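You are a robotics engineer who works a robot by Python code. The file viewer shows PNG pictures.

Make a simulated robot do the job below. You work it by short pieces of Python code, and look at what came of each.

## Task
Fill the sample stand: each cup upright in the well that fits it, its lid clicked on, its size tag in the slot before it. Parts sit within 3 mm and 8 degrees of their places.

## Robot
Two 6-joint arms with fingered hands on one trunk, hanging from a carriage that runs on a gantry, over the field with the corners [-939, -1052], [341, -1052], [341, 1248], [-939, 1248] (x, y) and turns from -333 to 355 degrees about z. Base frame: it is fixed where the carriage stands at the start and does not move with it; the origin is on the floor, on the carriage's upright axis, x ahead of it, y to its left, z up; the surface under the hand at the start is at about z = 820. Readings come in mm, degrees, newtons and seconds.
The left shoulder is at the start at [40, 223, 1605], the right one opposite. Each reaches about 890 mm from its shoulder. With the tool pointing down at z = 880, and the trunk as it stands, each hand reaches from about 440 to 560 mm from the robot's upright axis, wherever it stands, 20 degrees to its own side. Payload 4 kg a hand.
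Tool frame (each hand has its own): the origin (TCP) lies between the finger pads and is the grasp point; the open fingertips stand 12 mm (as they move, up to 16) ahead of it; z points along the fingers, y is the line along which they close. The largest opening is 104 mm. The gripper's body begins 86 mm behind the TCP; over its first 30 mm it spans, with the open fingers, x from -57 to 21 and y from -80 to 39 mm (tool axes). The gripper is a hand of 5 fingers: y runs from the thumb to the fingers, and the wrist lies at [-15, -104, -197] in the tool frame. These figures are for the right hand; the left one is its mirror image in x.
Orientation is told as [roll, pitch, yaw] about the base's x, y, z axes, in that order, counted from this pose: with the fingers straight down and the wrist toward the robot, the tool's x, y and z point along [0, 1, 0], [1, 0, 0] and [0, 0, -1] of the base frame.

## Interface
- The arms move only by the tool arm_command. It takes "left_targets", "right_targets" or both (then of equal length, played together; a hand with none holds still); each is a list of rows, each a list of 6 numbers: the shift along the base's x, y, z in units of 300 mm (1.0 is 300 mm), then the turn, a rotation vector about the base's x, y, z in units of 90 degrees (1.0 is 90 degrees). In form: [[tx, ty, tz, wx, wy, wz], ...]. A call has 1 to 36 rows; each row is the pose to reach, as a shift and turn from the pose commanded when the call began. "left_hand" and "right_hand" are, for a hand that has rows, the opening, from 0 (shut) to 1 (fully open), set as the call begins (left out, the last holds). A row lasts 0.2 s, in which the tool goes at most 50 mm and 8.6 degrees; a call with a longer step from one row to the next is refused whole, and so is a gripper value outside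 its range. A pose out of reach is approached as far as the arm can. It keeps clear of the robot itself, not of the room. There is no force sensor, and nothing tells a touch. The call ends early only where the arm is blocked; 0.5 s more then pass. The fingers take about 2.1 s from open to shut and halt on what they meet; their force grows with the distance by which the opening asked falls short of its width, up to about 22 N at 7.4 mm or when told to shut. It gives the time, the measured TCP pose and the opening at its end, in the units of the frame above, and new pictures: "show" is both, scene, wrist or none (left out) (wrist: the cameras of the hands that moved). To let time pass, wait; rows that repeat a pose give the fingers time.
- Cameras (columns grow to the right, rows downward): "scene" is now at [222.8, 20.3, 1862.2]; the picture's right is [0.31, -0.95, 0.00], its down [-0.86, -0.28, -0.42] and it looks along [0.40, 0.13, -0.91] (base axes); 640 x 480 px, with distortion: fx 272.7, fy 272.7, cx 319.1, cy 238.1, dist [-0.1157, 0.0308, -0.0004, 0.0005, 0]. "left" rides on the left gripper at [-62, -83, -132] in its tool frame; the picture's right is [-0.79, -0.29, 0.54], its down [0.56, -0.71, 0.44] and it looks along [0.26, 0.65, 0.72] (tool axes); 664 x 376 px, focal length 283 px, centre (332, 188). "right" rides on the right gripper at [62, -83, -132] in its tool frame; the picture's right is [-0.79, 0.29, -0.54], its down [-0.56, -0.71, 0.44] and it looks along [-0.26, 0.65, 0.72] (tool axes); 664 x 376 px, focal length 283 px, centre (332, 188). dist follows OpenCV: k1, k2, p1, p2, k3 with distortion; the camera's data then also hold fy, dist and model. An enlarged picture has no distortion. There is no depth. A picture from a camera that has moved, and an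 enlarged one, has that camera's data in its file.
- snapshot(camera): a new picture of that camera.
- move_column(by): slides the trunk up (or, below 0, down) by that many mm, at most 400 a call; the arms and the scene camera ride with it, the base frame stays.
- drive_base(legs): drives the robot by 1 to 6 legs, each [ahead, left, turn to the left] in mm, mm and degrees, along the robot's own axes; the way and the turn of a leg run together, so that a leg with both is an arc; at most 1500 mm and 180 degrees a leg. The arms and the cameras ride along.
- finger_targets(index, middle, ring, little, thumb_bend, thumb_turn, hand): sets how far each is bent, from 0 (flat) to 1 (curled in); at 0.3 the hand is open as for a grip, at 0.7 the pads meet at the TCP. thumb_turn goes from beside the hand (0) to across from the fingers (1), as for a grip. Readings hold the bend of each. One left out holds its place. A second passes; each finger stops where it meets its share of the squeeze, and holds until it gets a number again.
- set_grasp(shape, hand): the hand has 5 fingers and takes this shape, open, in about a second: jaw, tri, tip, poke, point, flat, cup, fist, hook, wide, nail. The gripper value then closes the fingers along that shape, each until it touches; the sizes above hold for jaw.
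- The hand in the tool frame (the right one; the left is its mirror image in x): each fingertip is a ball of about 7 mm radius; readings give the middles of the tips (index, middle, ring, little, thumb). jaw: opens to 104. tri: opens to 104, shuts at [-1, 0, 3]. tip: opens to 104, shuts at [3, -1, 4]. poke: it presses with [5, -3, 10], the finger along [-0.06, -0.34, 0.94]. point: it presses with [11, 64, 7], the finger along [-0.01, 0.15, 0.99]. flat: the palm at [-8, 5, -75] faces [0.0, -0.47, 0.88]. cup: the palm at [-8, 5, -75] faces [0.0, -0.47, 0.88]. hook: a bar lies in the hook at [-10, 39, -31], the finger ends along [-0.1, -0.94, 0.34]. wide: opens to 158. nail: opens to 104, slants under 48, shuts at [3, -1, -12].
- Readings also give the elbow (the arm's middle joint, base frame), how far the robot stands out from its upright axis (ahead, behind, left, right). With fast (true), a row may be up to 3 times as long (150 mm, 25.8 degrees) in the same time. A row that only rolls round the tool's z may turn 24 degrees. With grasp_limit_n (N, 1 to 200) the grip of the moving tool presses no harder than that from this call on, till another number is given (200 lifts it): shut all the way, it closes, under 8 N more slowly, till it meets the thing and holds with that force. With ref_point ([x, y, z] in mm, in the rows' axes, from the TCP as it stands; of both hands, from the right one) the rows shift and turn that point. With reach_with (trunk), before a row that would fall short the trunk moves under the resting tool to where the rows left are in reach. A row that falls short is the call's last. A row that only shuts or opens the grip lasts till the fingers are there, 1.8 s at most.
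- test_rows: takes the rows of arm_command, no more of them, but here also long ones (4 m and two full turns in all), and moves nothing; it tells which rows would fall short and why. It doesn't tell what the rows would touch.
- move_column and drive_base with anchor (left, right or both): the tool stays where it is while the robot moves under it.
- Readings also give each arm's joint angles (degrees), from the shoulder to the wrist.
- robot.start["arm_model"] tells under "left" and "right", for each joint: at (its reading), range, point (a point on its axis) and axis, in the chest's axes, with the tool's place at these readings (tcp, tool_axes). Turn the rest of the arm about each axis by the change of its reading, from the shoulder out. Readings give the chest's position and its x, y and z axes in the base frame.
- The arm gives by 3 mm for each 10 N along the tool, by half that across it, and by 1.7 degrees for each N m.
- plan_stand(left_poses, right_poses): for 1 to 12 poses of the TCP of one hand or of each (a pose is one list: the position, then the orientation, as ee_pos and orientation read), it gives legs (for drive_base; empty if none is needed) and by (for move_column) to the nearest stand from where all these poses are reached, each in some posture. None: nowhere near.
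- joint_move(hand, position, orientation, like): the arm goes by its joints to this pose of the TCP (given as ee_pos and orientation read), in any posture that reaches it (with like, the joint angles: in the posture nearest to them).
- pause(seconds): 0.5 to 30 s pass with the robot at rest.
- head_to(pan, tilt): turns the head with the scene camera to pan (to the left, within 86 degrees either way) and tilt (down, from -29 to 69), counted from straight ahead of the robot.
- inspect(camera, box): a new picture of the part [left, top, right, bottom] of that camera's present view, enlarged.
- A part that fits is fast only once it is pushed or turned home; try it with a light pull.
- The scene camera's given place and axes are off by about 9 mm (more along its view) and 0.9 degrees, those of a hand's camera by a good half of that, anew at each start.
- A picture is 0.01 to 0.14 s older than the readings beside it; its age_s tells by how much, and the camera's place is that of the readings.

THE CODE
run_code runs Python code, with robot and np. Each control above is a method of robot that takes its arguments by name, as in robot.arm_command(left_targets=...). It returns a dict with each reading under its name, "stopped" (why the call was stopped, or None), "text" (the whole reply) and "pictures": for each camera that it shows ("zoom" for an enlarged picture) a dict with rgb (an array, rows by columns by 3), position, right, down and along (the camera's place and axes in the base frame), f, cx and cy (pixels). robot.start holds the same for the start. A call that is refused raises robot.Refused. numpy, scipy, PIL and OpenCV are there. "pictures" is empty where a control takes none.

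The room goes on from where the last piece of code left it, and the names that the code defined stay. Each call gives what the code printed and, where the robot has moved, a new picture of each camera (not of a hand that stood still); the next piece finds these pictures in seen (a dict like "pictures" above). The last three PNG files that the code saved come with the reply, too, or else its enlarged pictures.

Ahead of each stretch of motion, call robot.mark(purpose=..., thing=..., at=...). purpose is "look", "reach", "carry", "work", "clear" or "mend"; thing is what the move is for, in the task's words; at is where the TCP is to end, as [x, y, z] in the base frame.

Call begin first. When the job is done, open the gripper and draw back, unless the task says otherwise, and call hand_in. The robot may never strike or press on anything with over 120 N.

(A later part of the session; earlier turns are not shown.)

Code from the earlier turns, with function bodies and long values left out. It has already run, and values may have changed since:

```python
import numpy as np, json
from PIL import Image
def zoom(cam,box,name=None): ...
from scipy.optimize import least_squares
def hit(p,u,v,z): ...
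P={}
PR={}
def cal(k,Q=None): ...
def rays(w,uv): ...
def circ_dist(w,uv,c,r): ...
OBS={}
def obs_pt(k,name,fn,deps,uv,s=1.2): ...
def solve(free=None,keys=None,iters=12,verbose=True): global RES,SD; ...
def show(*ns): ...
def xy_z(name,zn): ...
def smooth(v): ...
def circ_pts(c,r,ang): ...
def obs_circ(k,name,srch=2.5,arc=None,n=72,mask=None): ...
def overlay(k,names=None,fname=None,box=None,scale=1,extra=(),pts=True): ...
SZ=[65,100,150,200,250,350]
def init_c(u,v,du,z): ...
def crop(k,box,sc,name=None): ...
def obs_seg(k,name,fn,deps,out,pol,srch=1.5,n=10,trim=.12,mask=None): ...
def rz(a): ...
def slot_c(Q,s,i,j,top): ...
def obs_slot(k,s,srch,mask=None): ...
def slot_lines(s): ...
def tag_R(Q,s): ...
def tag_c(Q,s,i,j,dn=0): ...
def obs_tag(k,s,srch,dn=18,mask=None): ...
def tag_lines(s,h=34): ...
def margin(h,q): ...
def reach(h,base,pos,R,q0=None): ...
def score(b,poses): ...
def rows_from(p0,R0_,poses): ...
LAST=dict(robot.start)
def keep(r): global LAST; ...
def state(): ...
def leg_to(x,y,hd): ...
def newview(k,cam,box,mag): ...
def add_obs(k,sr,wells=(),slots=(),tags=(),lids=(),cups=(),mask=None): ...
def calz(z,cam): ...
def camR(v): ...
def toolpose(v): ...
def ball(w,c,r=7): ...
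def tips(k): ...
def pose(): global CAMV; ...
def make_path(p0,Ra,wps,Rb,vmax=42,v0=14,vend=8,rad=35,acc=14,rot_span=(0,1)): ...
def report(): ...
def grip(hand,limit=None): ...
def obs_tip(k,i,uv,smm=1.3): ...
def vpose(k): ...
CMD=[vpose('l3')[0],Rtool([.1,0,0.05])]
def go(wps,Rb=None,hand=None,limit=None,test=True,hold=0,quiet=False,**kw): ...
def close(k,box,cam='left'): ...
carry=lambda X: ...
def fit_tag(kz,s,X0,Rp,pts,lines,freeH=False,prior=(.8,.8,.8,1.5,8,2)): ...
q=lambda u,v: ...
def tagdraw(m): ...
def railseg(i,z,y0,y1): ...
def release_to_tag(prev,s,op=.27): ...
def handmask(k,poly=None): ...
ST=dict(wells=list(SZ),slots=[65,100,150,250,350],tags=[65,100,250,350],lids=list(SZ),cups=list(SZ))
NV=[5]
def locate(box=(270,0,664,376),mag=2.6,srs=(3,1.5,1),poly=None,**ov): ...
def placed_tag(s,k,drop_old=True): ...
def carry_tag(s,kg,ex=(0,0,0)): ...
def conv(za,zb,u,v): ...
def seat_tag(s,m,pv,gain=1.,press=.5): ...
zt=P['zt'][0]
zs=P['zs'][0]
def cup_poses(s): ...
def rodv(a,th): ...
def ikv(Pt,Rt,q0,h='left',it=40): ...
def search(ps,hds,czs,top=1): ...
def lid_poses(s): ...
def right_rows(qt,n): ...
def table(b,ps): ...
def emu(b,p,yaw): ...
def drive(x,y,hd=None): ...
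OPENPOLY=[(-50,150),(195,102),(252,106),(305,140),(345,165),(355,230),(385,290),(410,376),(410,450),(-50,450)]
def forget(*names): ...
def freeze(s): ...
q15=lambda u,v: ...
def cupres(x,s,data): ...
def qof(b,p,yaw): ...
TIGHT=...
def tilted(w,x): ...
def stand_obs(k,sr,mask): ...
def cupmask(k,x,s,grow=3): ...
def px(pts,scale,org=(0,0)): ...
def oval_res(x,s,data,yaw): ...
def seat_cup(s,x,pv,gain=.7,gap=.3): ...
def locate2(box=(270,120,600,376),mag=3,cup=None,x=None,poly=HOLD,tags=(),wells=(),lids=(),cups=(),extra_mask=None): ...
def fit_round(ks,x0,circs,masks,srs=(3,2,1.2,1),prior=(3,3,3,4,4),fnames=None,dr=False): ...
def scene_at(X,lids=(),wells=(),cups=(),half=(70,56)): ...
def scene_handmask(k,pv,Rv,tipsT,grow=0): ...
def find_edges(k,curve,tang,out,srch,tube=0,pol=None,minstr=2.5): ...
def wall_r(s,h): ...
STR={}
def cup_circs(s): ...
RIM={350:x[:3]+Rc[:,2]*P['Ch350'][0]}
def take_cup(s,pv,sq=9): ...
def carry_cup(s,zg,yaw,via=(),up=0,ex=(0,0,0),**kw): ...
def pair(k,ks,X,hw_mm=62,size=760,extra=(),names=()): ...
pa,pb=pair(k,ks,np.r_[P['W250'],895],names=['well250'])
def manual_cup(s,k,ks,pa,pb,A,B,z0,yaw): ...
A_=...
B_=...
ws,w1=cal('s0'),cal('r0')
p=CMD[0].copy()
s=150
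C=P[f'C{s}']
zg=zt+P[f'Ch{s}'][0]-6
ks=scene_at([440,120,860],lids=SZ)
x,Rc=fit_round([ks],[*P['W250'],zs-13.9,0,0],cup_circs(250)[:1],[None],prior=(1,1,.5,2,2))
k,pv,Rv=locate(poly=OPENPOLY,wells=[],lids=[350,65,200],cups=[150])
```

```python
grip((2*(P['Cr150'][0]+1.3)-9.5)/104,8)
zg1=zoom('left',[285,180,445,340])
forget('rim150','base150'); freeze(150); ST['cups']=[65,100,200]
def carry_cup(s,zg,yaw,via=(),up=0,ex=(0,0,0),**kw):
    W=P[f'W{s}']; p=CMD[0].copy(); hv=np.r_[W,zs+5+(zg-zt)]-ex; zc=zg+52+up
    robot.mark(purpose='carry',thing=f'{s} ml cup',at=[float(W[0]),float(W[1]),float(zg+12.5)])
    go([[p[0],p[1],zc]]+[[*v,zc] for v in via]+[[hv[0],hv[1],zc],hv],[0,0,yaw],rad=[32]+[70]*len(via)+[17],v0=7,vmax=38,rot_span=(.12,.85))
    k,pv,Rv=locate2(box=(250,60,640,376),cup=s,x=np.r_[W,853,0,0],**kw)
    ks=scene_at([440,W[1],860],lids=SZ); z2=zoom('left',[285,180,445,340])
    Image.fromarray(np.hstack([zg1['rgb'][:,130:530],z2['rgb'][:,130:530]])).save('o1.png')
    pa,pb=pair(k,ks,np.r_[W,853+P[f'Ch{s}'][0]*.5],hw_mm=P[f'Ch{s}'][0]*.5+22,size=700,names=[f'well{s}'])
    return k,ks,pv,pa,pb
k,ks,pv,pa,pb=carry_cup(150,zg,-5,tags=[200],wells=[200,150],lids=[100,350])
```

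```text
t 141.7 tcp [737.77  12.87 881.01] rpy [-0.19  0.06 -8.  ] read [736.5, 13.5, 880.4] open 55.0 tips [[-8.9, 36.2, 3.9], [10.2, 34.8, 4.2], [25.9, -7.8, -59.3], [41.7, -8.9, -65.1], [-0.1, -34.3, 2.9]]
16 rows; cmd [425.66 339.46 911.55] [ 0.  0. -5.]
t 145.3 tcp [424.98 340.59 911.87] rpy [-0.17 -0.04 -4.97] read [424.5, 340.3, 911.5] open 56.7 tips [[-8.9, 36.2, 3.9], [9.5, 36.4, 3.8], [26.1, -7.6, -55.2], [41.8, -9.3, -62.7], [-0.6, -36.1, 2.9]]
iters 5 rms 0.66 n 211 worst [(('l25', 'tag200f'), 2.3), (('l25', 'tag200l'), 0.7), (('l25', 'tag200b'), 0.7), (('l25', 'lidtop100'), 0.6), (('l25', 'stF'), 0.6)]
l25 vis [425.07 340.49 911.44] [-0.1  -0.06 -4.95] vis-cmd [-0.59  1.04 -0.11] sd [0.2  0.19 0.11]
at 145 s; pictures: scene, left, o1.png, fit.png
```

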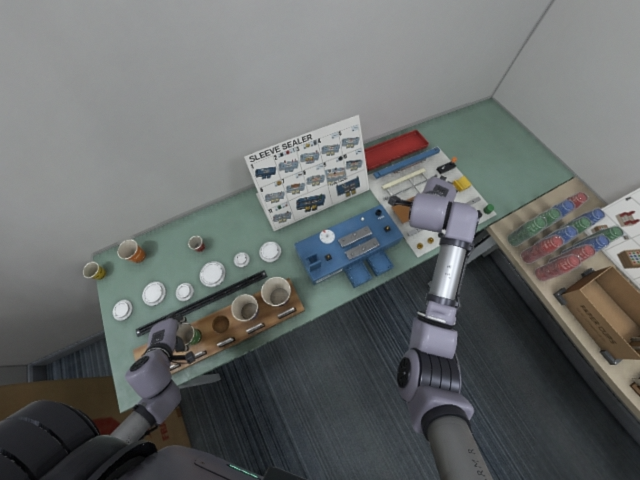

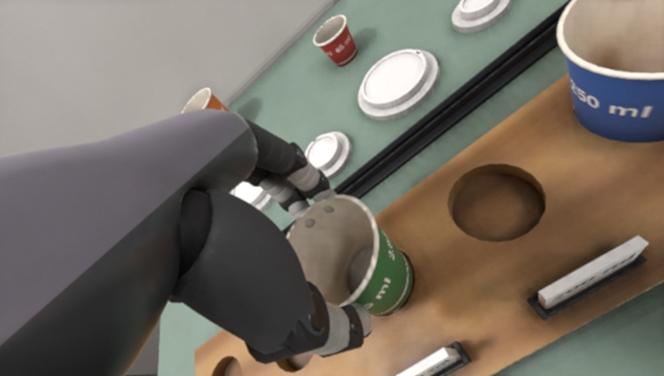

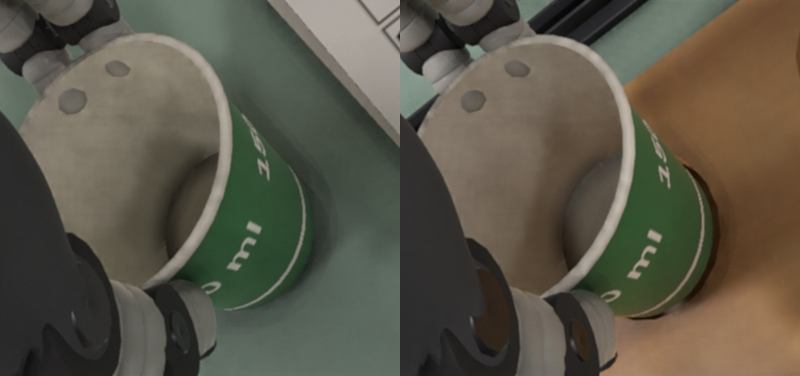

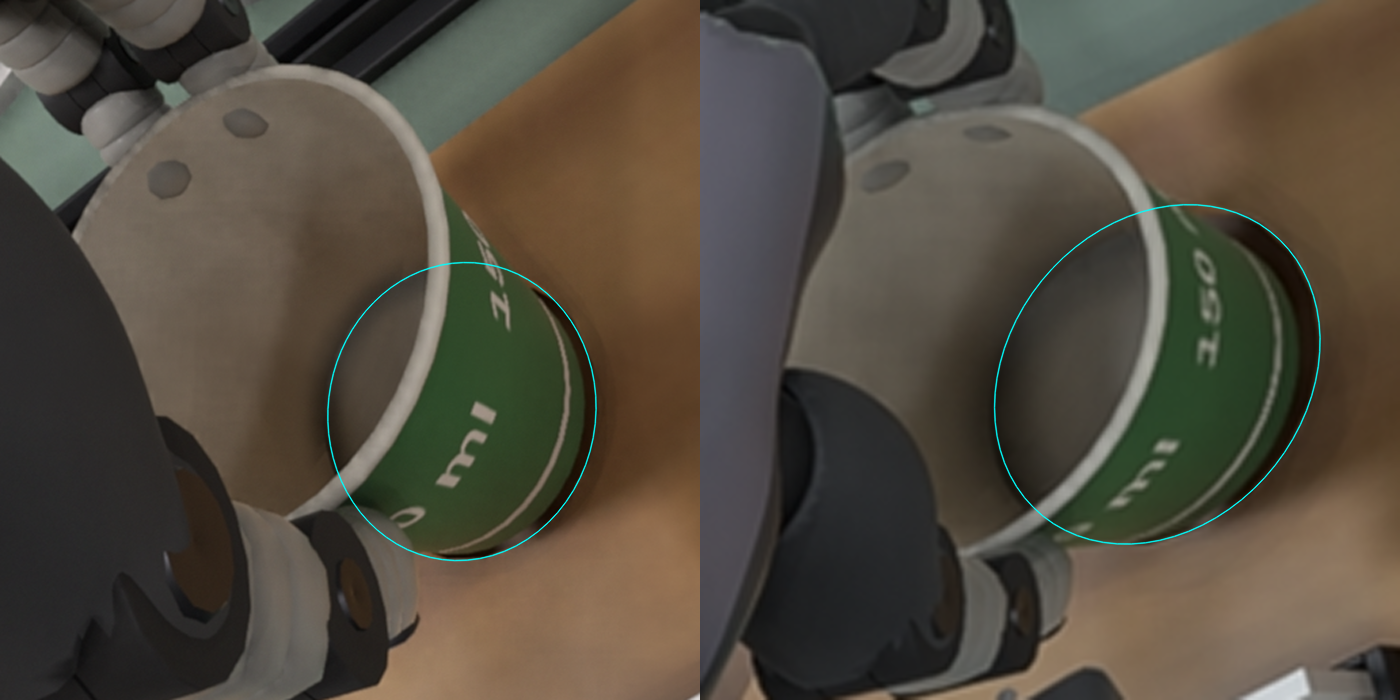

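```python
x=manual_cup(150,k,ks,pa,pb,dict(rim=[(75,232),(108,172),(250,70),(300,64),(355,79),(405,122),(440,185),(450,260),(438,345),(408,420),(365,478),(295,517)],stripe=[(553,320),(567,370),(565,425),(545,480),(510,523),(465,547)],base=[(581,375),(583,435),(565,485),(535,525)]),
 dict(rim=[(900,120),(1000,103),(1070,112),(1120,150),(1156,210),(1169,290),(1155,375),(1120,450),(1065,510),(970,556)],stripe=[(1262,268),(1279,325),(1272,390),(1245,450),(1205,500),(1165,530)],base=[(1292,305),(1296,375),(1275,440),(1240,490)]),852.2,-5); print(P['W150'])
assert np.linalg.norm(x[:2]-P['W150'])<5
seat_cup(150,x,pv,gain=.7,gap=1.)
z=zoom('left',[255,155,475,365],'o1.png')
```

```text
manual [422.07 337.98 852.81  -3.13   4.36   0.58   0.44] sd [0.23 0.29 0.45 1.05 0.34 0.65 0.63] 
res [ 0.1  0.8  0.6  0.6  0.1 -0.4  0.1  0.2  0.4  0.6  0.3 -2.2  1.3  0.6  0.4  0.4  0.4 -0.5  0.3  0.6  0.3  0.7  0.2 -0.8 -0.  -0.6 -0.7 -0.4  0.4  1.2  1.1 -1.1  0.7
 -0.6 -1.5 -1.6 -0.1  1.4 -0.1 -1.1 -0.8  0.1  0.3  1.2]
[425.66 339.46]
cmd [426.13 338.68 893.52] [ 2.45 -2.85 -5.06]
t 147.0 tcp [426.65 338.54 894.15] rpy [ 2.46 -2.73 -5.05] read [427.3, 339.2, 894.2] open 56.7 tips [[-8.9, 36.2, 3.9], [9.5, 36.4, 3.8], [26.1, -7.6, -55.2], [41.8, -9.3, -62.7], [-0.6, -36.1, 2.9]]
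at 147 s; pictures: scene, left, o1.png
```

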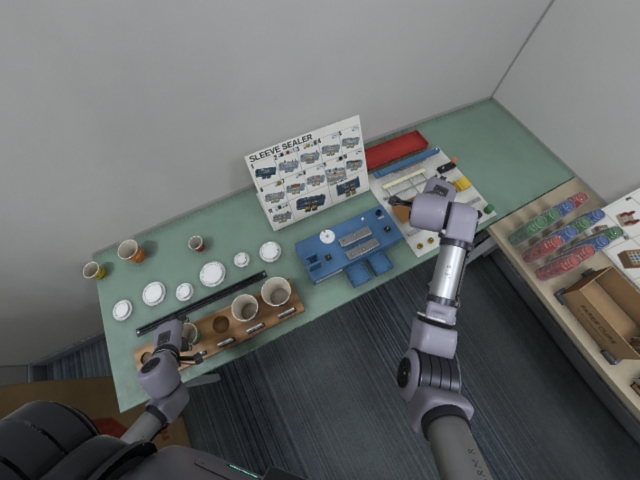

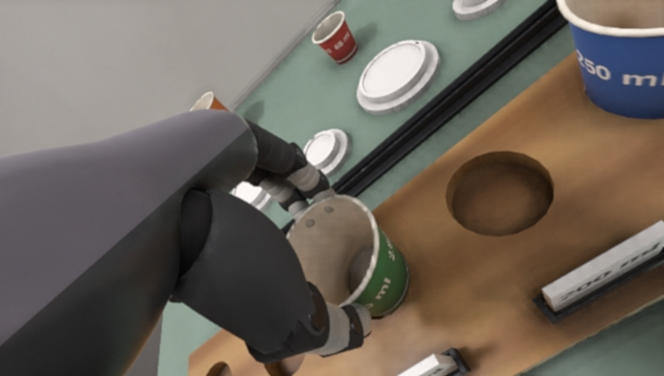

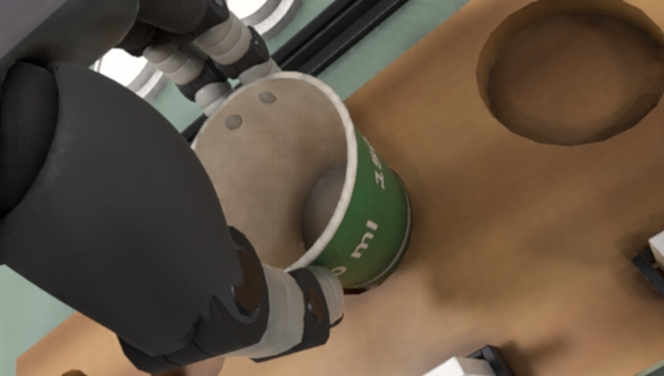

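```python
def next_cup(prev,s,op_rel,op,yaw,zc):
    p=CMD[0].copy(); C=P[f'C{s}']; zg=zt+P[f'Ch{s}'][0]-6
    robot.mark(purpose='clear',thing=f'{prev} ml cup',at=[float(p[0]),float(p[1]),float(zc)])
    grip(op_rel,8)
    robot.mark(purpose='reach',thing=f'{s} ml cup',at=[float(C[0]),float(C[1]),float(zg)])
    go([[p[0],p[1],zc],[C[0]-4,C[1],zc],[C[0],C[1],zg+28]],[0,0,yaw],hand=op,rad=[18,14],v0=14,vend=10,rot_span=(.12,.85))
    return zg
zg=next_cup(150,200,.76,.9,12,938)
ks=scene_at([440,300,860],lids=SZ,half=(90,66))
x,Rc=fit_round([ks],[*P['W150'],zs-13.9,0,0],cup_circs(150)[:1],[None],prior=(1,1,.5,2,2)); print(P['W150']); RIM[150]=x[:3]+Rc[:,2]*P['Ch150'][0]
k=f'l{NV[0]}'; NV[0]+=1; newview(k,'left',[270,170,470,376],3); PR['v_'+k][1][:]=[1.5,1.5,1,.08,.08,.08]
def on_cup(k,s):
    for sr in(3,1.5,1):
        obs_circ(k,f'rim{s}',sr,mask=handmask(k,TIGHT)); solve(free=['v_'+k],keys=[q_ for q_ in OBS if q_[0]==k],verbose=sr==1)
    p,R=vpose(k); print('vis',p,'vis-cmd',p-CMD[0]); return p
pv=on_cup(k,200)
```

```text
t 147.9 tcp [426.65 338.43 894.14] rpy [ 2.46 -2.72 -5.06] read [427.2, 339.1, 894.2] open 80.2 tips [[-9.8, 46.0, 3.9], [10.6, 46.4, 4.9], [25.4, -7.6, -54.6], [41.8, -9.4, -62.4], [1.4, -47.6, 3.8]]
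13 rows; cmd [803.94 460.22 916.33] [ 0.  0. 12.]
t 150.9 tcp [804.76 460.21 917.81] rpy [-0.25  0.3  12.2 ] read [804.2, 460.8, 917.1] open 95.3 tips [[-9.8, 54.4, 4.0], [9.6, 53.5, 4.4], [25.4, -7.6, -54.6], [41.8, -9.4, -62.4], [0.3, -55.1, 2.6]]
round fit [426.13 339.68 833.57  -0.11   0.35  -0.  ] sd [0.51 0.48 0.48 0.37 0.42 0.01] n [90] median res 0.11
[425.66 339.46]
iters 4 rms 0.26 n 42 worst [(('l26', 'rim200'), 0.3)]
vis [804.64 459.4  916.43] vis-cmd [ 0.7  -0.82  0.1 ]
at 151 s; pictures: scene, left, fit.png
```

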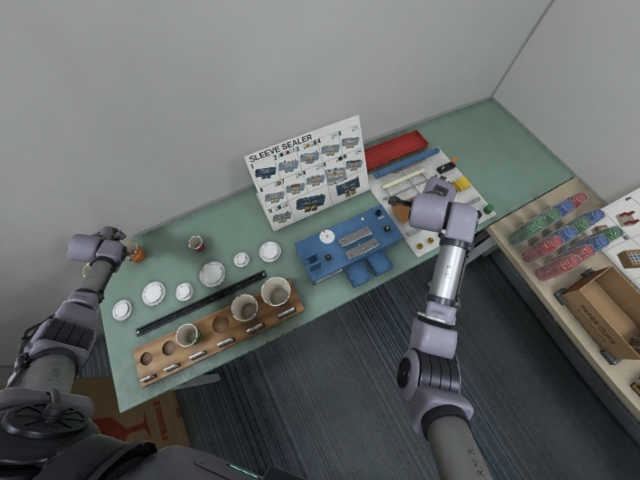

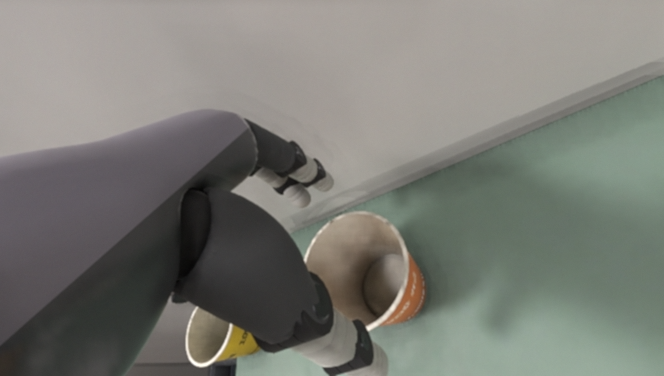

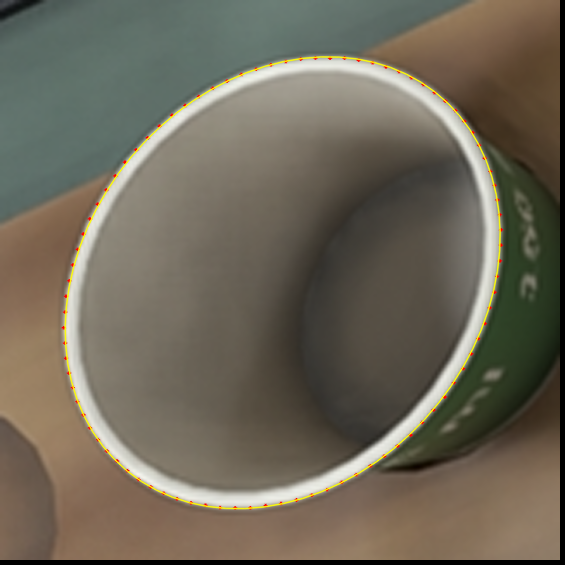

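```python
def carry_cup(s,zg,yaw,via=(),up=0,ex=(0,0,0),lean=(1.5,-1.5),**kw):
    W=P[f'W{s}']; p=CMD[0].copy(); hv=np.r_[W,zs+5+(zg-zt)]-ex; zc=zg+52+up
    robot.mark(purpose='carry',thing=f'{s} ml cup',at=[float(W[0]),float(W[1]),float(zg+12.5)])
    go([[p[0],p[1],zc]]+[[*v,zc] for v in via]+[[hv[0],hv[1],zc],hv],[*lean,yaw],rad=[32]+[70]*len(via)+[17],v0=7,vmax=38,rot_span=(.12,.85))
    k,pv,Rv=locate2(box=(250,60,640,376),cup=s,x=np.r_[W,853,0,0],**kw)
    ks=scene_at([440,W[1],860],lids=SZ)
    pa,pb=pair(k,ks,np.r_[W,853+P[f'Ch{s}'][0]*.5],hw_mm=P[f'Ch{s}'][0]*.5+22,size=700,names=[f'well{s}'])
    return k,ks,pv,pa,pb
zg,err=take_cup(200,pv,sq=9)
forget('rim200','base200'); freeze(200); ST['cups']=[65,100]
k,ks,pv,pa,pb=carry_cup(200,zg,-5,via=[(570,275)],wells=[200],lids=[350,65,200])
```

```text
3 rows; cmd [803.25 461.03 888.23] [ 0.  0. 12.]
t 151.9 tcp [805.38 460.55 888.28] rpy [-0.05  0.19 12.15] read [802.8, 461.6, 888.1] open 95.3 tips [[-9.8, 54.4, 4.0], [9.6, 53.5, 4.4], [25.4, -7.6, -54.6], [41.8, -9.4, -62.4], [0.3, -55.1, 2.6]]
t 153.8 tcp [805.32 460.64 888.36] rpy [ 0.03  0.19 12.16] read [802.9, 461.7, 888.2] open 63.1 tips [[-9.4, 39.3, 3.7], [10.5, 38.9, 3.8], [26.6, -7.3, -60.4], [41.8, -9.4, -65.8], [-0.4, -38.0, 3.2]]
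16 rows; cmd [425.04 245.98 919.65] [ 1.5 -1.5 -5. ]
t 157.5 tcp [424.21 244.42 921.55] rpy [ 1.04 -1.5  -4.75] read [423.7, 245.4, 920.9] open 64.4 tips [[-9.4, 39.3, 3.7], [10.5, 38.9, 3.8], [26.1, -6.9, -56.0], [42.0, -10.6, -62.2], [0.2, -39.6, 2.8]]
iters 4 rms 0.66 n 156 worst [(('l27', 'stF'), 1.2), (('l27', 'lidbot65'), 1.1), (('l27', 'lidtop350'), 1.0), (('l27', 'stB'), 1.0), (('l27', 'lidtop65'), 0.7)]
l27 vis [424.82 244.91 920.64] [ 1.1  -1.48 -4.84] vis-cmd [-0.22 -1.07  0.99] sd [0.24 0.31 0.17]
at 157 s; pictures: scene, left, fit.png
```

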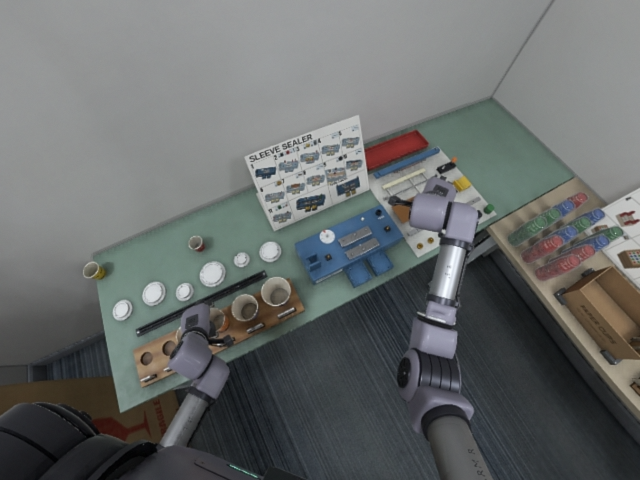

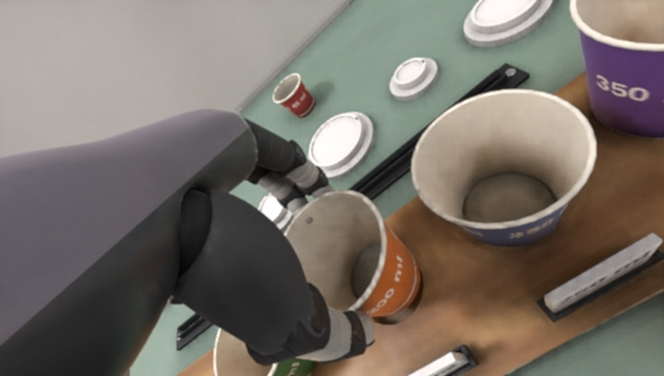

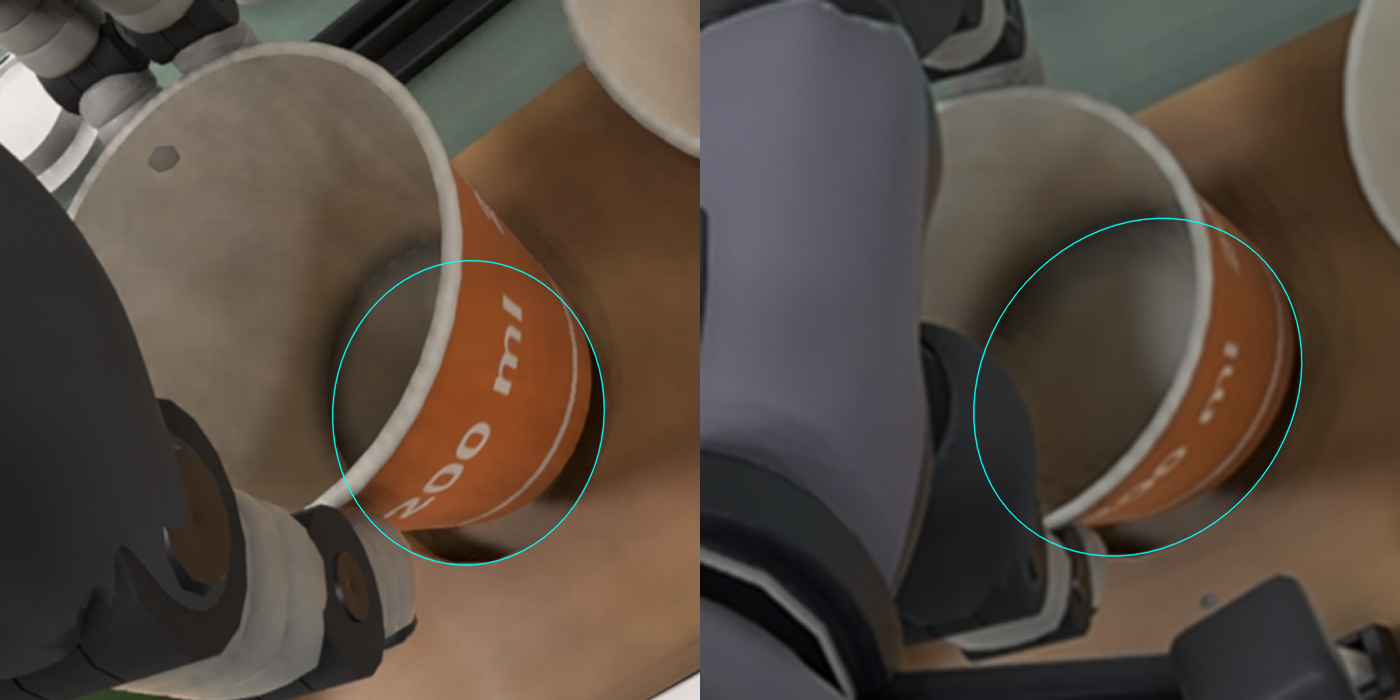

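```python
x=manual_cup(200,k,ks,pa,pb,dict(rim=[(68,212),(100,152),(235,50),(300,41),(360,56),(415,100),(450,160),(463,240),(452,330),(424,410),(385,468),(345,505)],stripe=[(569,315),(576,370),(568,420),(548,462),(515,498),(470,522)],base=[(591,365),(588,420),(566,462),(530,503)]),
 dict(rim=[(940,103),(1020,86),(1090,95),(1150,130),(1195,190),(1214,270),(1203,355),(1170,425),(1120,485),(1050,530)],stripe=[(1275,290),(1279,345),(1262,405),(1232,455),(1195,490)],base=[(1293,315),(1287,385),(1258,440),(1220,485)]),pv[2]-(888.3-zt)+.7,-5); print(P['W200'])
assert np.linalg.norm(x[:2]-P['W200'])<6
seat_cup(200,x,pv,gain=.7,gap=1.)
z=zoom('left',[255,155,475,365],'o1.png')
```

```text
manual [426.49 241.57 854.33  -2.4   -0.86  -0.41   0.68] sd [0.24 0.3  0.46 1.04 0.29 0.72 0.63] 
res [-0.2  0.5  0.4  0.3  0.2 -0.1  0.1 -0.2 -0.2  0.2  0.2 -0.1  1.2  0.4  0.4  0.2  0.1  0.3  0.7  1.2 -0.3  0.4 -0.8 -0.2  0.2  0.1  0.  -0.1  0.1  0.1  0.3 -0.1 -0.3
 -1.  -1.9 -1.  -0.   0.5 -0.1 -1.   0.9  0.5  0.1]
[425.04 245.98]
cmd [424.3  248.44 900.04] [ 3.12 -0.75 -5.03]
t 158.9 tcp [424.58 248.38 901.29] rpy [ 2.96 -0.57 -4.87] read [424.9, 248.6, 899.6] open 64.4 tips [[-9.4, 39.3, 3.7], [10.5, 38.9, 3.8], [26.1, -6.9, -56.0], [42.0, -10.6, -62.2], [0.2, -39.6, 2.8]]
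at 159 s; pictures: scene, left, o1.png
```

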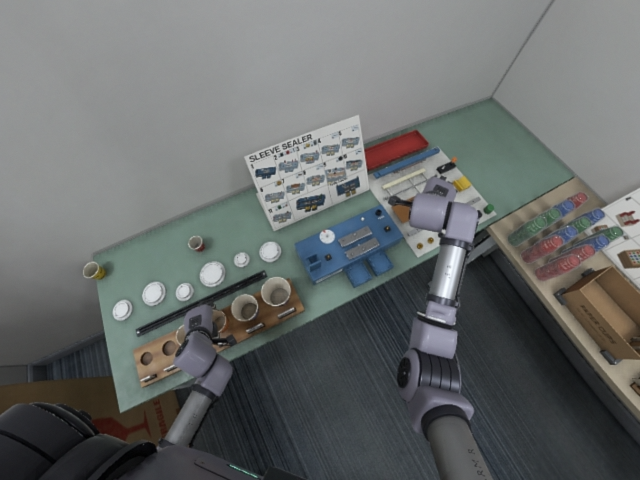

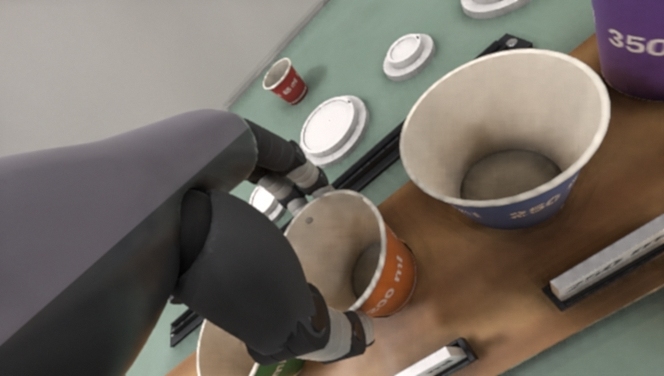

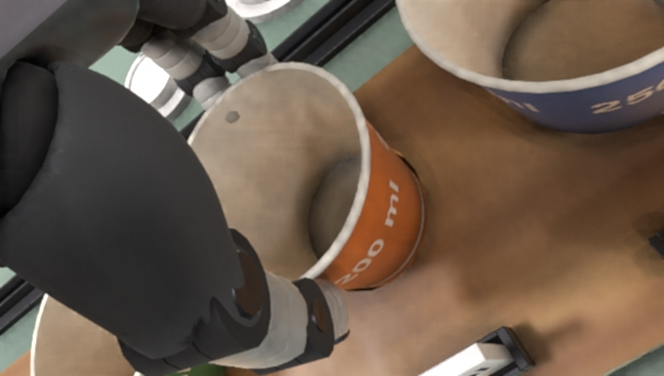

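```python
p=CMD[0].copy(); s=100; C=P['C100']; zg=zt+P['Ch100'][0]-6
robot.mark(purpose='clear',thing='200 ml cup',at=[float(p[0]),float(p[1]),945.])
grip(.84,8)
robot.mark(purpose='reach',thing='100 ml cup',at=[float(C[0]),float(C[1]),float(zg)])
b0=LAST['robot x, y, heading']; d=np.array([52-b0[0],292-b0[1]])
go([[p[0],p[1],948],[p[0]+90,p[1]+40,945],[C[0]-d[0]-8,C[1]-d[1],zg+36]],[0,0,14],rad=[22,40],v0=14,vend=12,rot_span=(.12,.85))
drive(52,292)
ks=scene_at([440,230,860],lids=SZ,half=(90,66))
x,Rc=fit_round([ks],[*P['W200'],zs-13.9,0,0],cup_circs(200)[:1],[None],prior=(1,1,.5,2,2)); print(P['W200']); RIM[200]=x[:3]+Rc[:,2]*P['Ch200'][0]
k=f'l{NV[0]}'; NV[0]+=1; newview(k,'left',[270,170,470,376],3); PR['v_'+k][1][:]=[1.5,1.5,1,.08,.08,.08]
pv=on_cup(k,100); overlay(k,['rim100','base100'],'o1.png');
```

```text
t 160.3 tcp [424.7  248.6  901.31] rpy [ 2.98 -0.57 -4.88] read [425.0, 248.8, 899.7] open 87.9 tips [[-9.4, 50.4, 3.9], [9.5, 49.9, 4.6], [25.7, -6.7, -55.2], [42.0, -10.6, -62.2], [0.6, -51.3, 3.4]]
13 rows; cmd [761.97 484.52 905.07] [ 0.  0. 14.]
t 163.4 tcp [761.21 483.51 905.  ] rpy [-0.19  0.27 14.09] read [760.4, 483.4, 904.6] open 87.9 tips [[-9.4, 50.4, 3.9], [9.5, 49.9, 4.6], [25.7, -6.7, -55.2], [42.0, -10.6, -62.2], [0.6, -51.3, 3.4]]
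t 164.9 L [789.9, 614.6, 905.5] [-0.1, 0.1, 14.0] open 87.9 base [52.9, 287.6, -45.4] chest z 1480.3 q [-13.0, 47.8, 0.0, 57.7, 20.8, -30.3, 60.3]
round fit [425.8  246.53 833.87   0.03  -0.08   0.  ] sd [0.73 0.78 0.63 0.62 0.53 0.01] n [90] median res 0.08
[425.04 245.98]
iters 4 rms 0.25 n 64 worst [(('l28', 'rim100'), 0.3)]
vis [791.26 613.1  905.26] vis-cmd [-0.21 -2.62 -0.71]
at 165 s; pictures: scene, right, left, fit.png, o1.png
```

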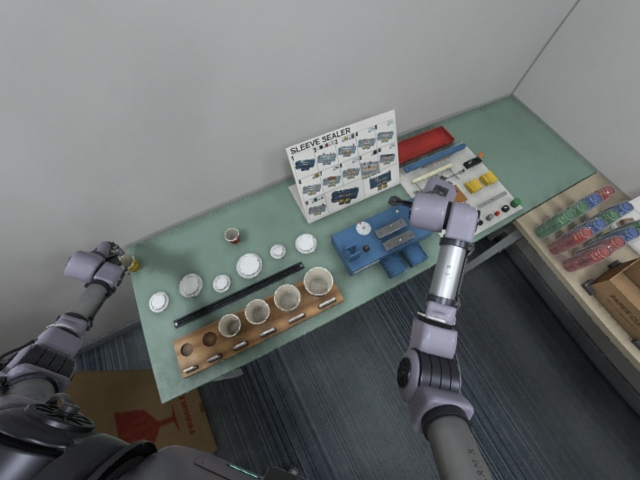

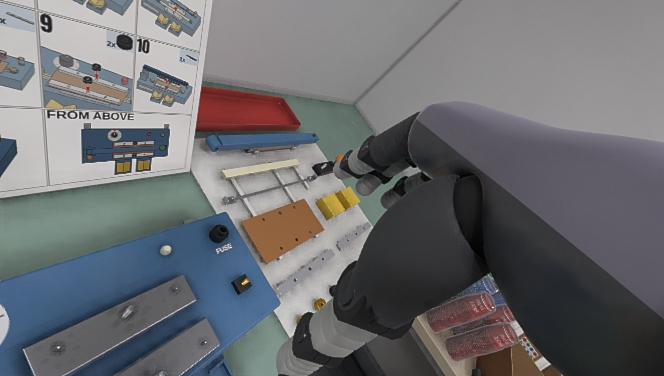

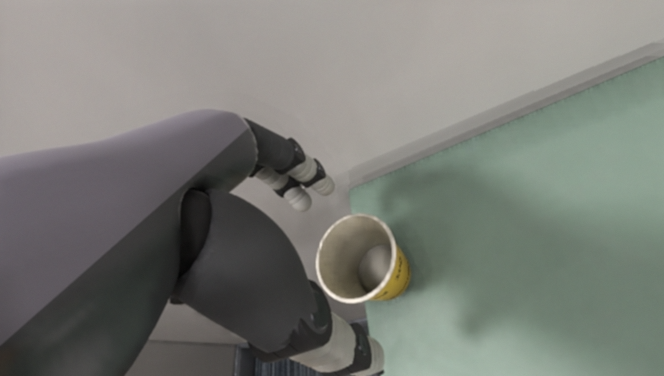

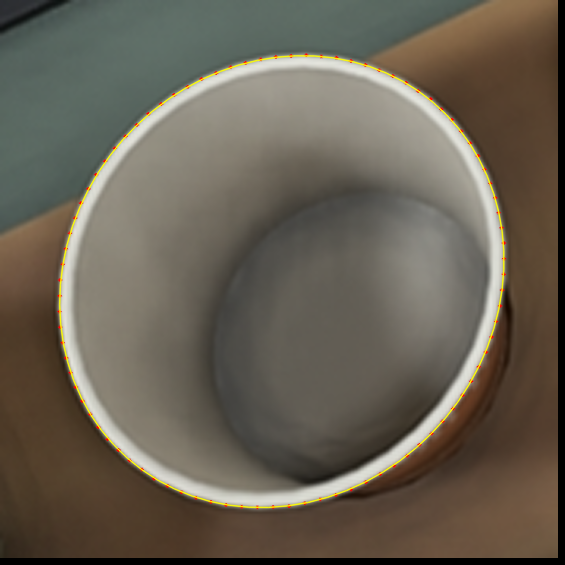

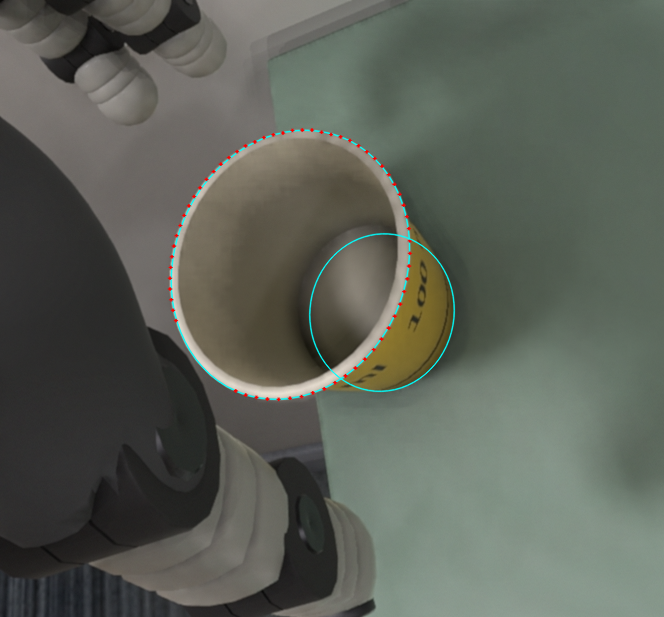

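```python
CMD[0]=pv.copy()
go([[C[0],C[1],zg+20],[C[0],C[1],zg]],None,vmax=13,v0=9,vend=5,rad=[8])
grip((2*(P['Cr100'][0]+1.3)-10)/104,8)
forget('rim100','base100'); freeze(100); ST['cups']=[65]
k,ks,pv,pa,pb=carry_cup(100,zg,3,wells=[100],lids=[350,100,250],tags=[150],lean=(2,-1))
```

```text
4 rows; cmd [800.77 614.72 869.07] [ 0.  0. 14.]
t 166.2 tcp [800.54 613.61 868.84] rpy [-0.1   0.11 14.08] read [801.0, 614.2, 866.9] open 87.9 tips [[-9.4, 50.4, 3.9], [9.5, 49.9, 4.6], [25.7, -6.7, -55.2], [42.0, -10.6, -62.2], [0.6, -51.3, 3.4]]
t 167.9 tcp [800.44 613.74 868.92] rpy [-0.05  0.09 14.09] read [801.0, 614.4, 867.1] open 45.7 tips [[-8.4, 29.0, 3.6], [9.5, 29.3, 4.0], [25.8, -6.6, -59.8], [42.5, -10.8, -65.7], [0.1, -31.6, 3.0]]
15 rows; cmd [426.24 425.43 900.39] [ 2. -1.  3.]
t 171.4 tcp [427.02 425.91 902.64] rpy [ 1.76 -1.08  3.14] read [425.3, 426.0, 900.0] open 47.6 tips [[-8.0, 29.4, 2.3], [9.5, 29.3, 4.0], [26.1, -6.6, -55.4], [41.4, -8.9, -63.5], [0.4, -33.3, 2.5]]
iters 4 rms 0.63 n 181 worst [(('l29', 'tag150f'), 1.6), (('l29', 'lidtop250'), 1.2), (('l29', 'stB'), 0.6), (('l29', 'tag150b'), 0.6), (('l29', 'lidtop100'), 0.5)]
l29 vis [426.43 425.55 901.04] [ 1.88 -1.07  3.16] vis-cmd [0.19 0.12 0.65] sd [0.21 0.24 0.18]
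at 171 s; pictures: scene, left, fit.png
```

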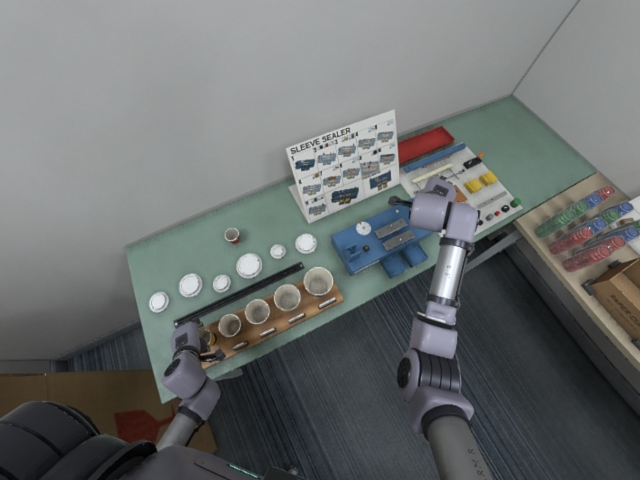

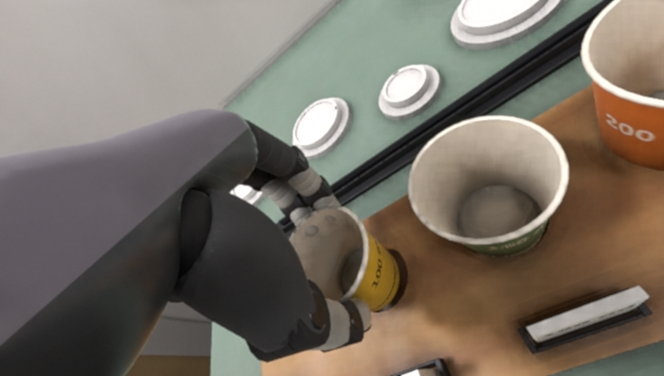

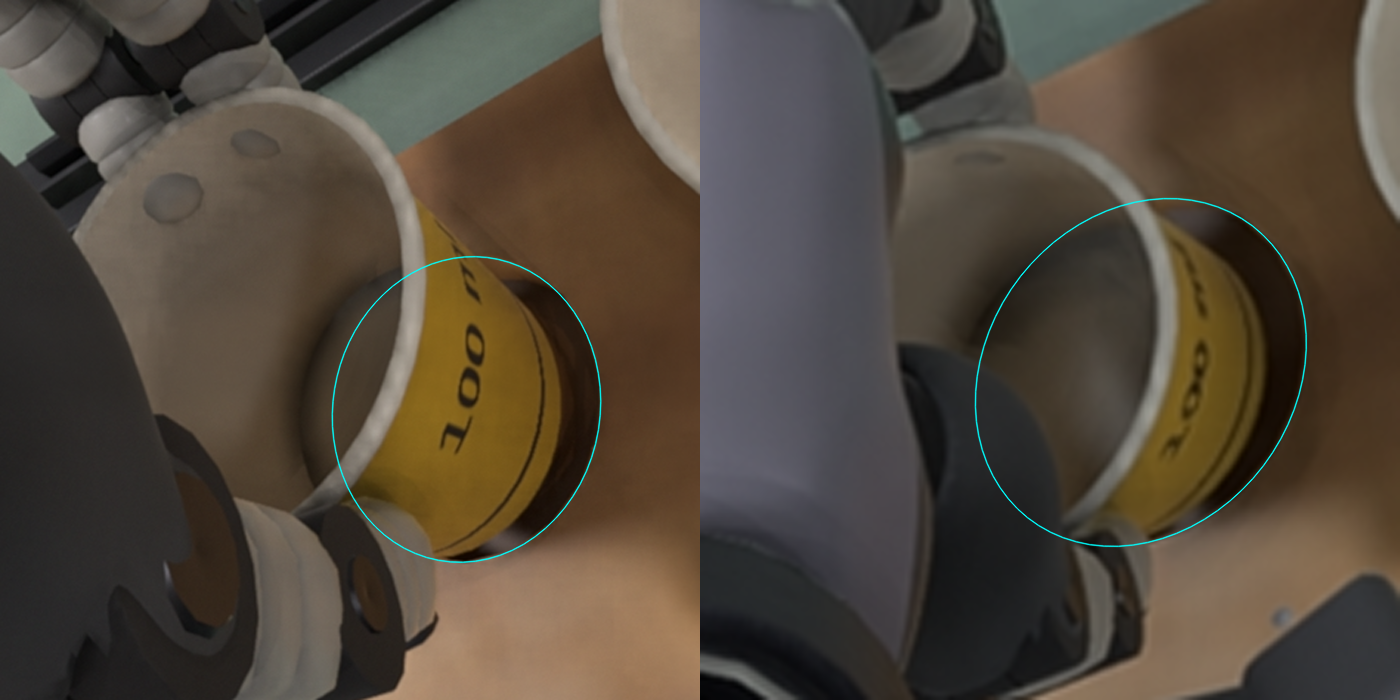

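```python
x=manual_cup(100,k,ks,pa,pb,dict(rim=[(75,230),(105,183),(230,95),(285,86),(335,102),(380,140),(411,195),(426,270),(418,350),(393,420),(358,480)],stripe=[(530,325),(543,370),(541,425),(522,475),(492,517),(460,541)],base=[(557,370),(560,425),(546,475),(518,518),(480,547)]),
 dict(rim=[(910,143),(990,124),(1060,133),(1115,165),(1158,220),(1178,300),(1170,385),(1142,455),(1100,510)],stripe=[(1236,280),(1251,330),(1247,390),(1225,450),(1190,497)],base=[(1260,310),(1265,375),(1246,445),(1212,495)]),pv[2]-(868.8-zt)+.5,3); print(P['W100'])
assert np.linalg.norm(x[:2]-P['W100'])<6
seat_cup(100,x,pv,gain=.7,gap=1.)
z=zoom('left',[255,155,475,365],'o1.png')
```

```text
manual [423.94 426.23 854.33  -3.01   1.33   0.73   0.48] sd [0.28 0.32 0.46 1.5  0.56 0.82 0.69] 
res [ 0.2  0.4  0.1  0.6  0.2 -0.1 -0.1  0.1  0.1 -0.1 -0.1 -0.4 -0.1 -0.2 -1.  -0.8 -0.6 -0.4 -0.2 -0.1  0.3  0.9 -0.7 -0.4 -0.1 -0.1  0.   0.   0.3  0.6  0.3  0.8  0.2
 -0.6 -0.3  0.2  0.6 -0.1  0.7  1.7  0.3  0.7]
[426.24 425.43]
cmd [427.79 422.91 880.68] [ 4.06 -2.04  2.95]
t 173.0 tcp [428.68 424.07 879.89] rpy [ 3.9  -1.82  3.11] read [427.2, 424.2, 878.4] open 47.6 tips [[-8.0, 29.4, 2.3], [9.5, 29.3, 4.0], [26.1, -6.6, -55.4], [41.4, -8.9, -63.5], [0.4, -33.3, 2.5]]
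at 173 s; pictures: scene, left, o1.png
```

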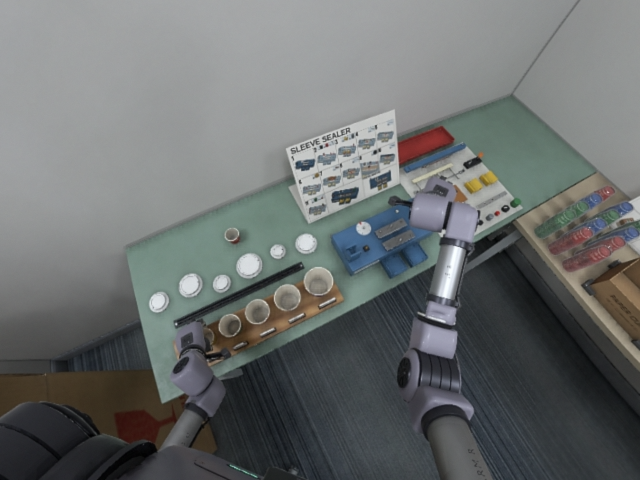

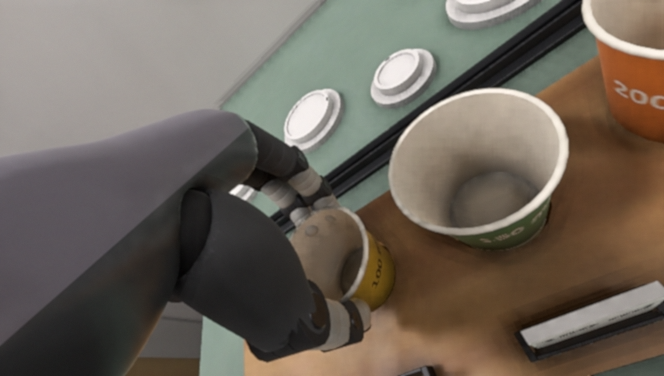

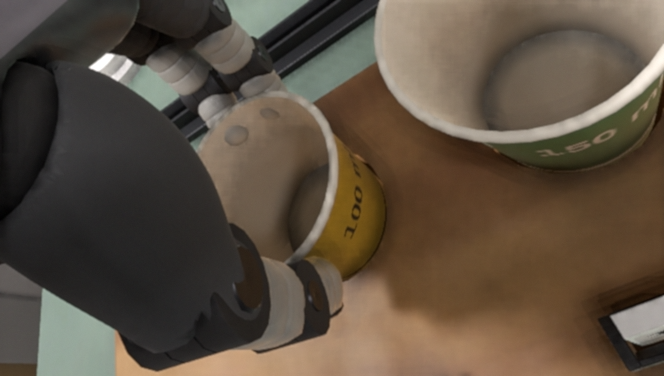

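```python
zg=next_cup(100,65,.69,None,-10,928)
ks=scene_at([440,400,860],lids=SZ,half=(90,66))
x,Rc=fit_round([ks],[*P['W100'],zs-13.9,0,0],cup_circs(100)[:1],[None],prior=(1,1,.5,2,2)); print(P['W100']); RIM[100]=x[:3]+Rc[:,2]*P['Ch100'][0]
Image.open('fit.png').resize((280,280)).save('o0.png')
k=f'l{NV[0]}'; NV[0]+=1; newview(k,'left',[270,170,470,376],3); PR['v_'+k][1][:]=[1.5,1.5,1,.08,.08,.08]
pv=on_cup(k,65); assert np.linalg.norm(pv-CMD[0])<4 and LAST['left_opening']>66
zg,err=take_cup(65,pv,sq=10)
forget('rim65','base65'); freeze(65); ST['cups']=[]
k,ks,pv,pa,pb=carry_cup(65,zg,5,via=[(540,470)],wells=[65],lids=[150,100,250],tags=[100],lean=(2,-1))
```

```text
t 173.9 tcp [428.59 424.06 879.99] rpy [ 3.91 -1.82  3.09] read [427.1, 424.3, 878.5] open 72.3 tips [[-8.8, 41.9, 4.0], [9.7, 42.5, 3.6], [26.1, -6.6, -55.4], [42.2, -9.4, -62.2], [0.0, -43.7, 2.5]]
13 rows; cmd [731.65 232.81 889.26] [  0.   0. -10.]
t 177.0 tcp [732.77 233.76 889.1 ] rpy [ -0.05   0.18 -10.06] read [731.4, 232.7, 888.5] open 72.5 tips [[-8.8, 41.9, 4.0], [9.7, 42.5, 3.6], [26.1, -6.6, -55.4], [42.2, -9.4, -62.2], [0.0, -43.7, 2.5]]
round fit [426.14 425.53 833.59  -0.36   0.52  -0.  ] sd [0.75 0.79 0.49 0.75 0.74 0.01] n [60] median res 0.14
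[426.24 425.43]
iters 4 rms 0.28 n 57 worst [(('l30', 'rim65'), 0.3)]
vis [732.6  233.63 888.62] vis-cmd [ 0.95  0.82 -0.64]
3 rows; cmd [730.71 232.   861.89] [  0.   0. -10.]
t 178.1 tcp [731.15 234.06 859.82] rpy [-0.03  0.17 -9.89] read [730.4, 233.5, 859.4] open 72.5 tips [[-8.8, 41.9, 4.0], [9.7, 42.5, 3.6], [26.1, -6.6, -55.4], [42.2, -9.4, -62.2], [0.0, -43.7, 2.5]]
t 179.8 tcp [731.19 234.23 859.97] rpy [-0.    0.15 -9.88] read [730.5, 233.6, 859.6] open 38.7 tips [[-7.9, 25.4, 3.9], [10.4, 26.3, 4.3], [26.5, -6.4, -59.9], [42.2, -9.0, -64.2], [-0.3, -27.8, 3.3]]
15 rows; cmd [426.67 503.41 892.58] [ 2. -1.  5.]
t 183.4 tcp [427.17 503.59 893.09] rpy [ 1.83 -0.86  5.26] read [425.5, 503.7, 891.2] open 38.3 tips [[-7.9, 25.4, 3.9], [10.4, 26.3, 4.3], [25.9, -7.0, -55.8], [41.6, -10.8, -61.8], [-0.5, -28.3, 2.7]]
iters 4 rms 0.68 n 116 worst [(('l31', 'lidtop150'), 1.1), (('l31', 'stB'), 0.9), (('l31', 'dome250'), 0.8), (('l31', 'lidtop250'), 0.7), (('l31', 'lidbot250'), 0.5)]
l31 vis [427.25 503.3  892.18] [ 1.86 -0.81  5.2 ] vis-cmd [ 0.57 -0.11 -0.39] sd [0.25 0.27 0.28]
at 183 s; pictures: scene, left, o0.png, fit.png
```

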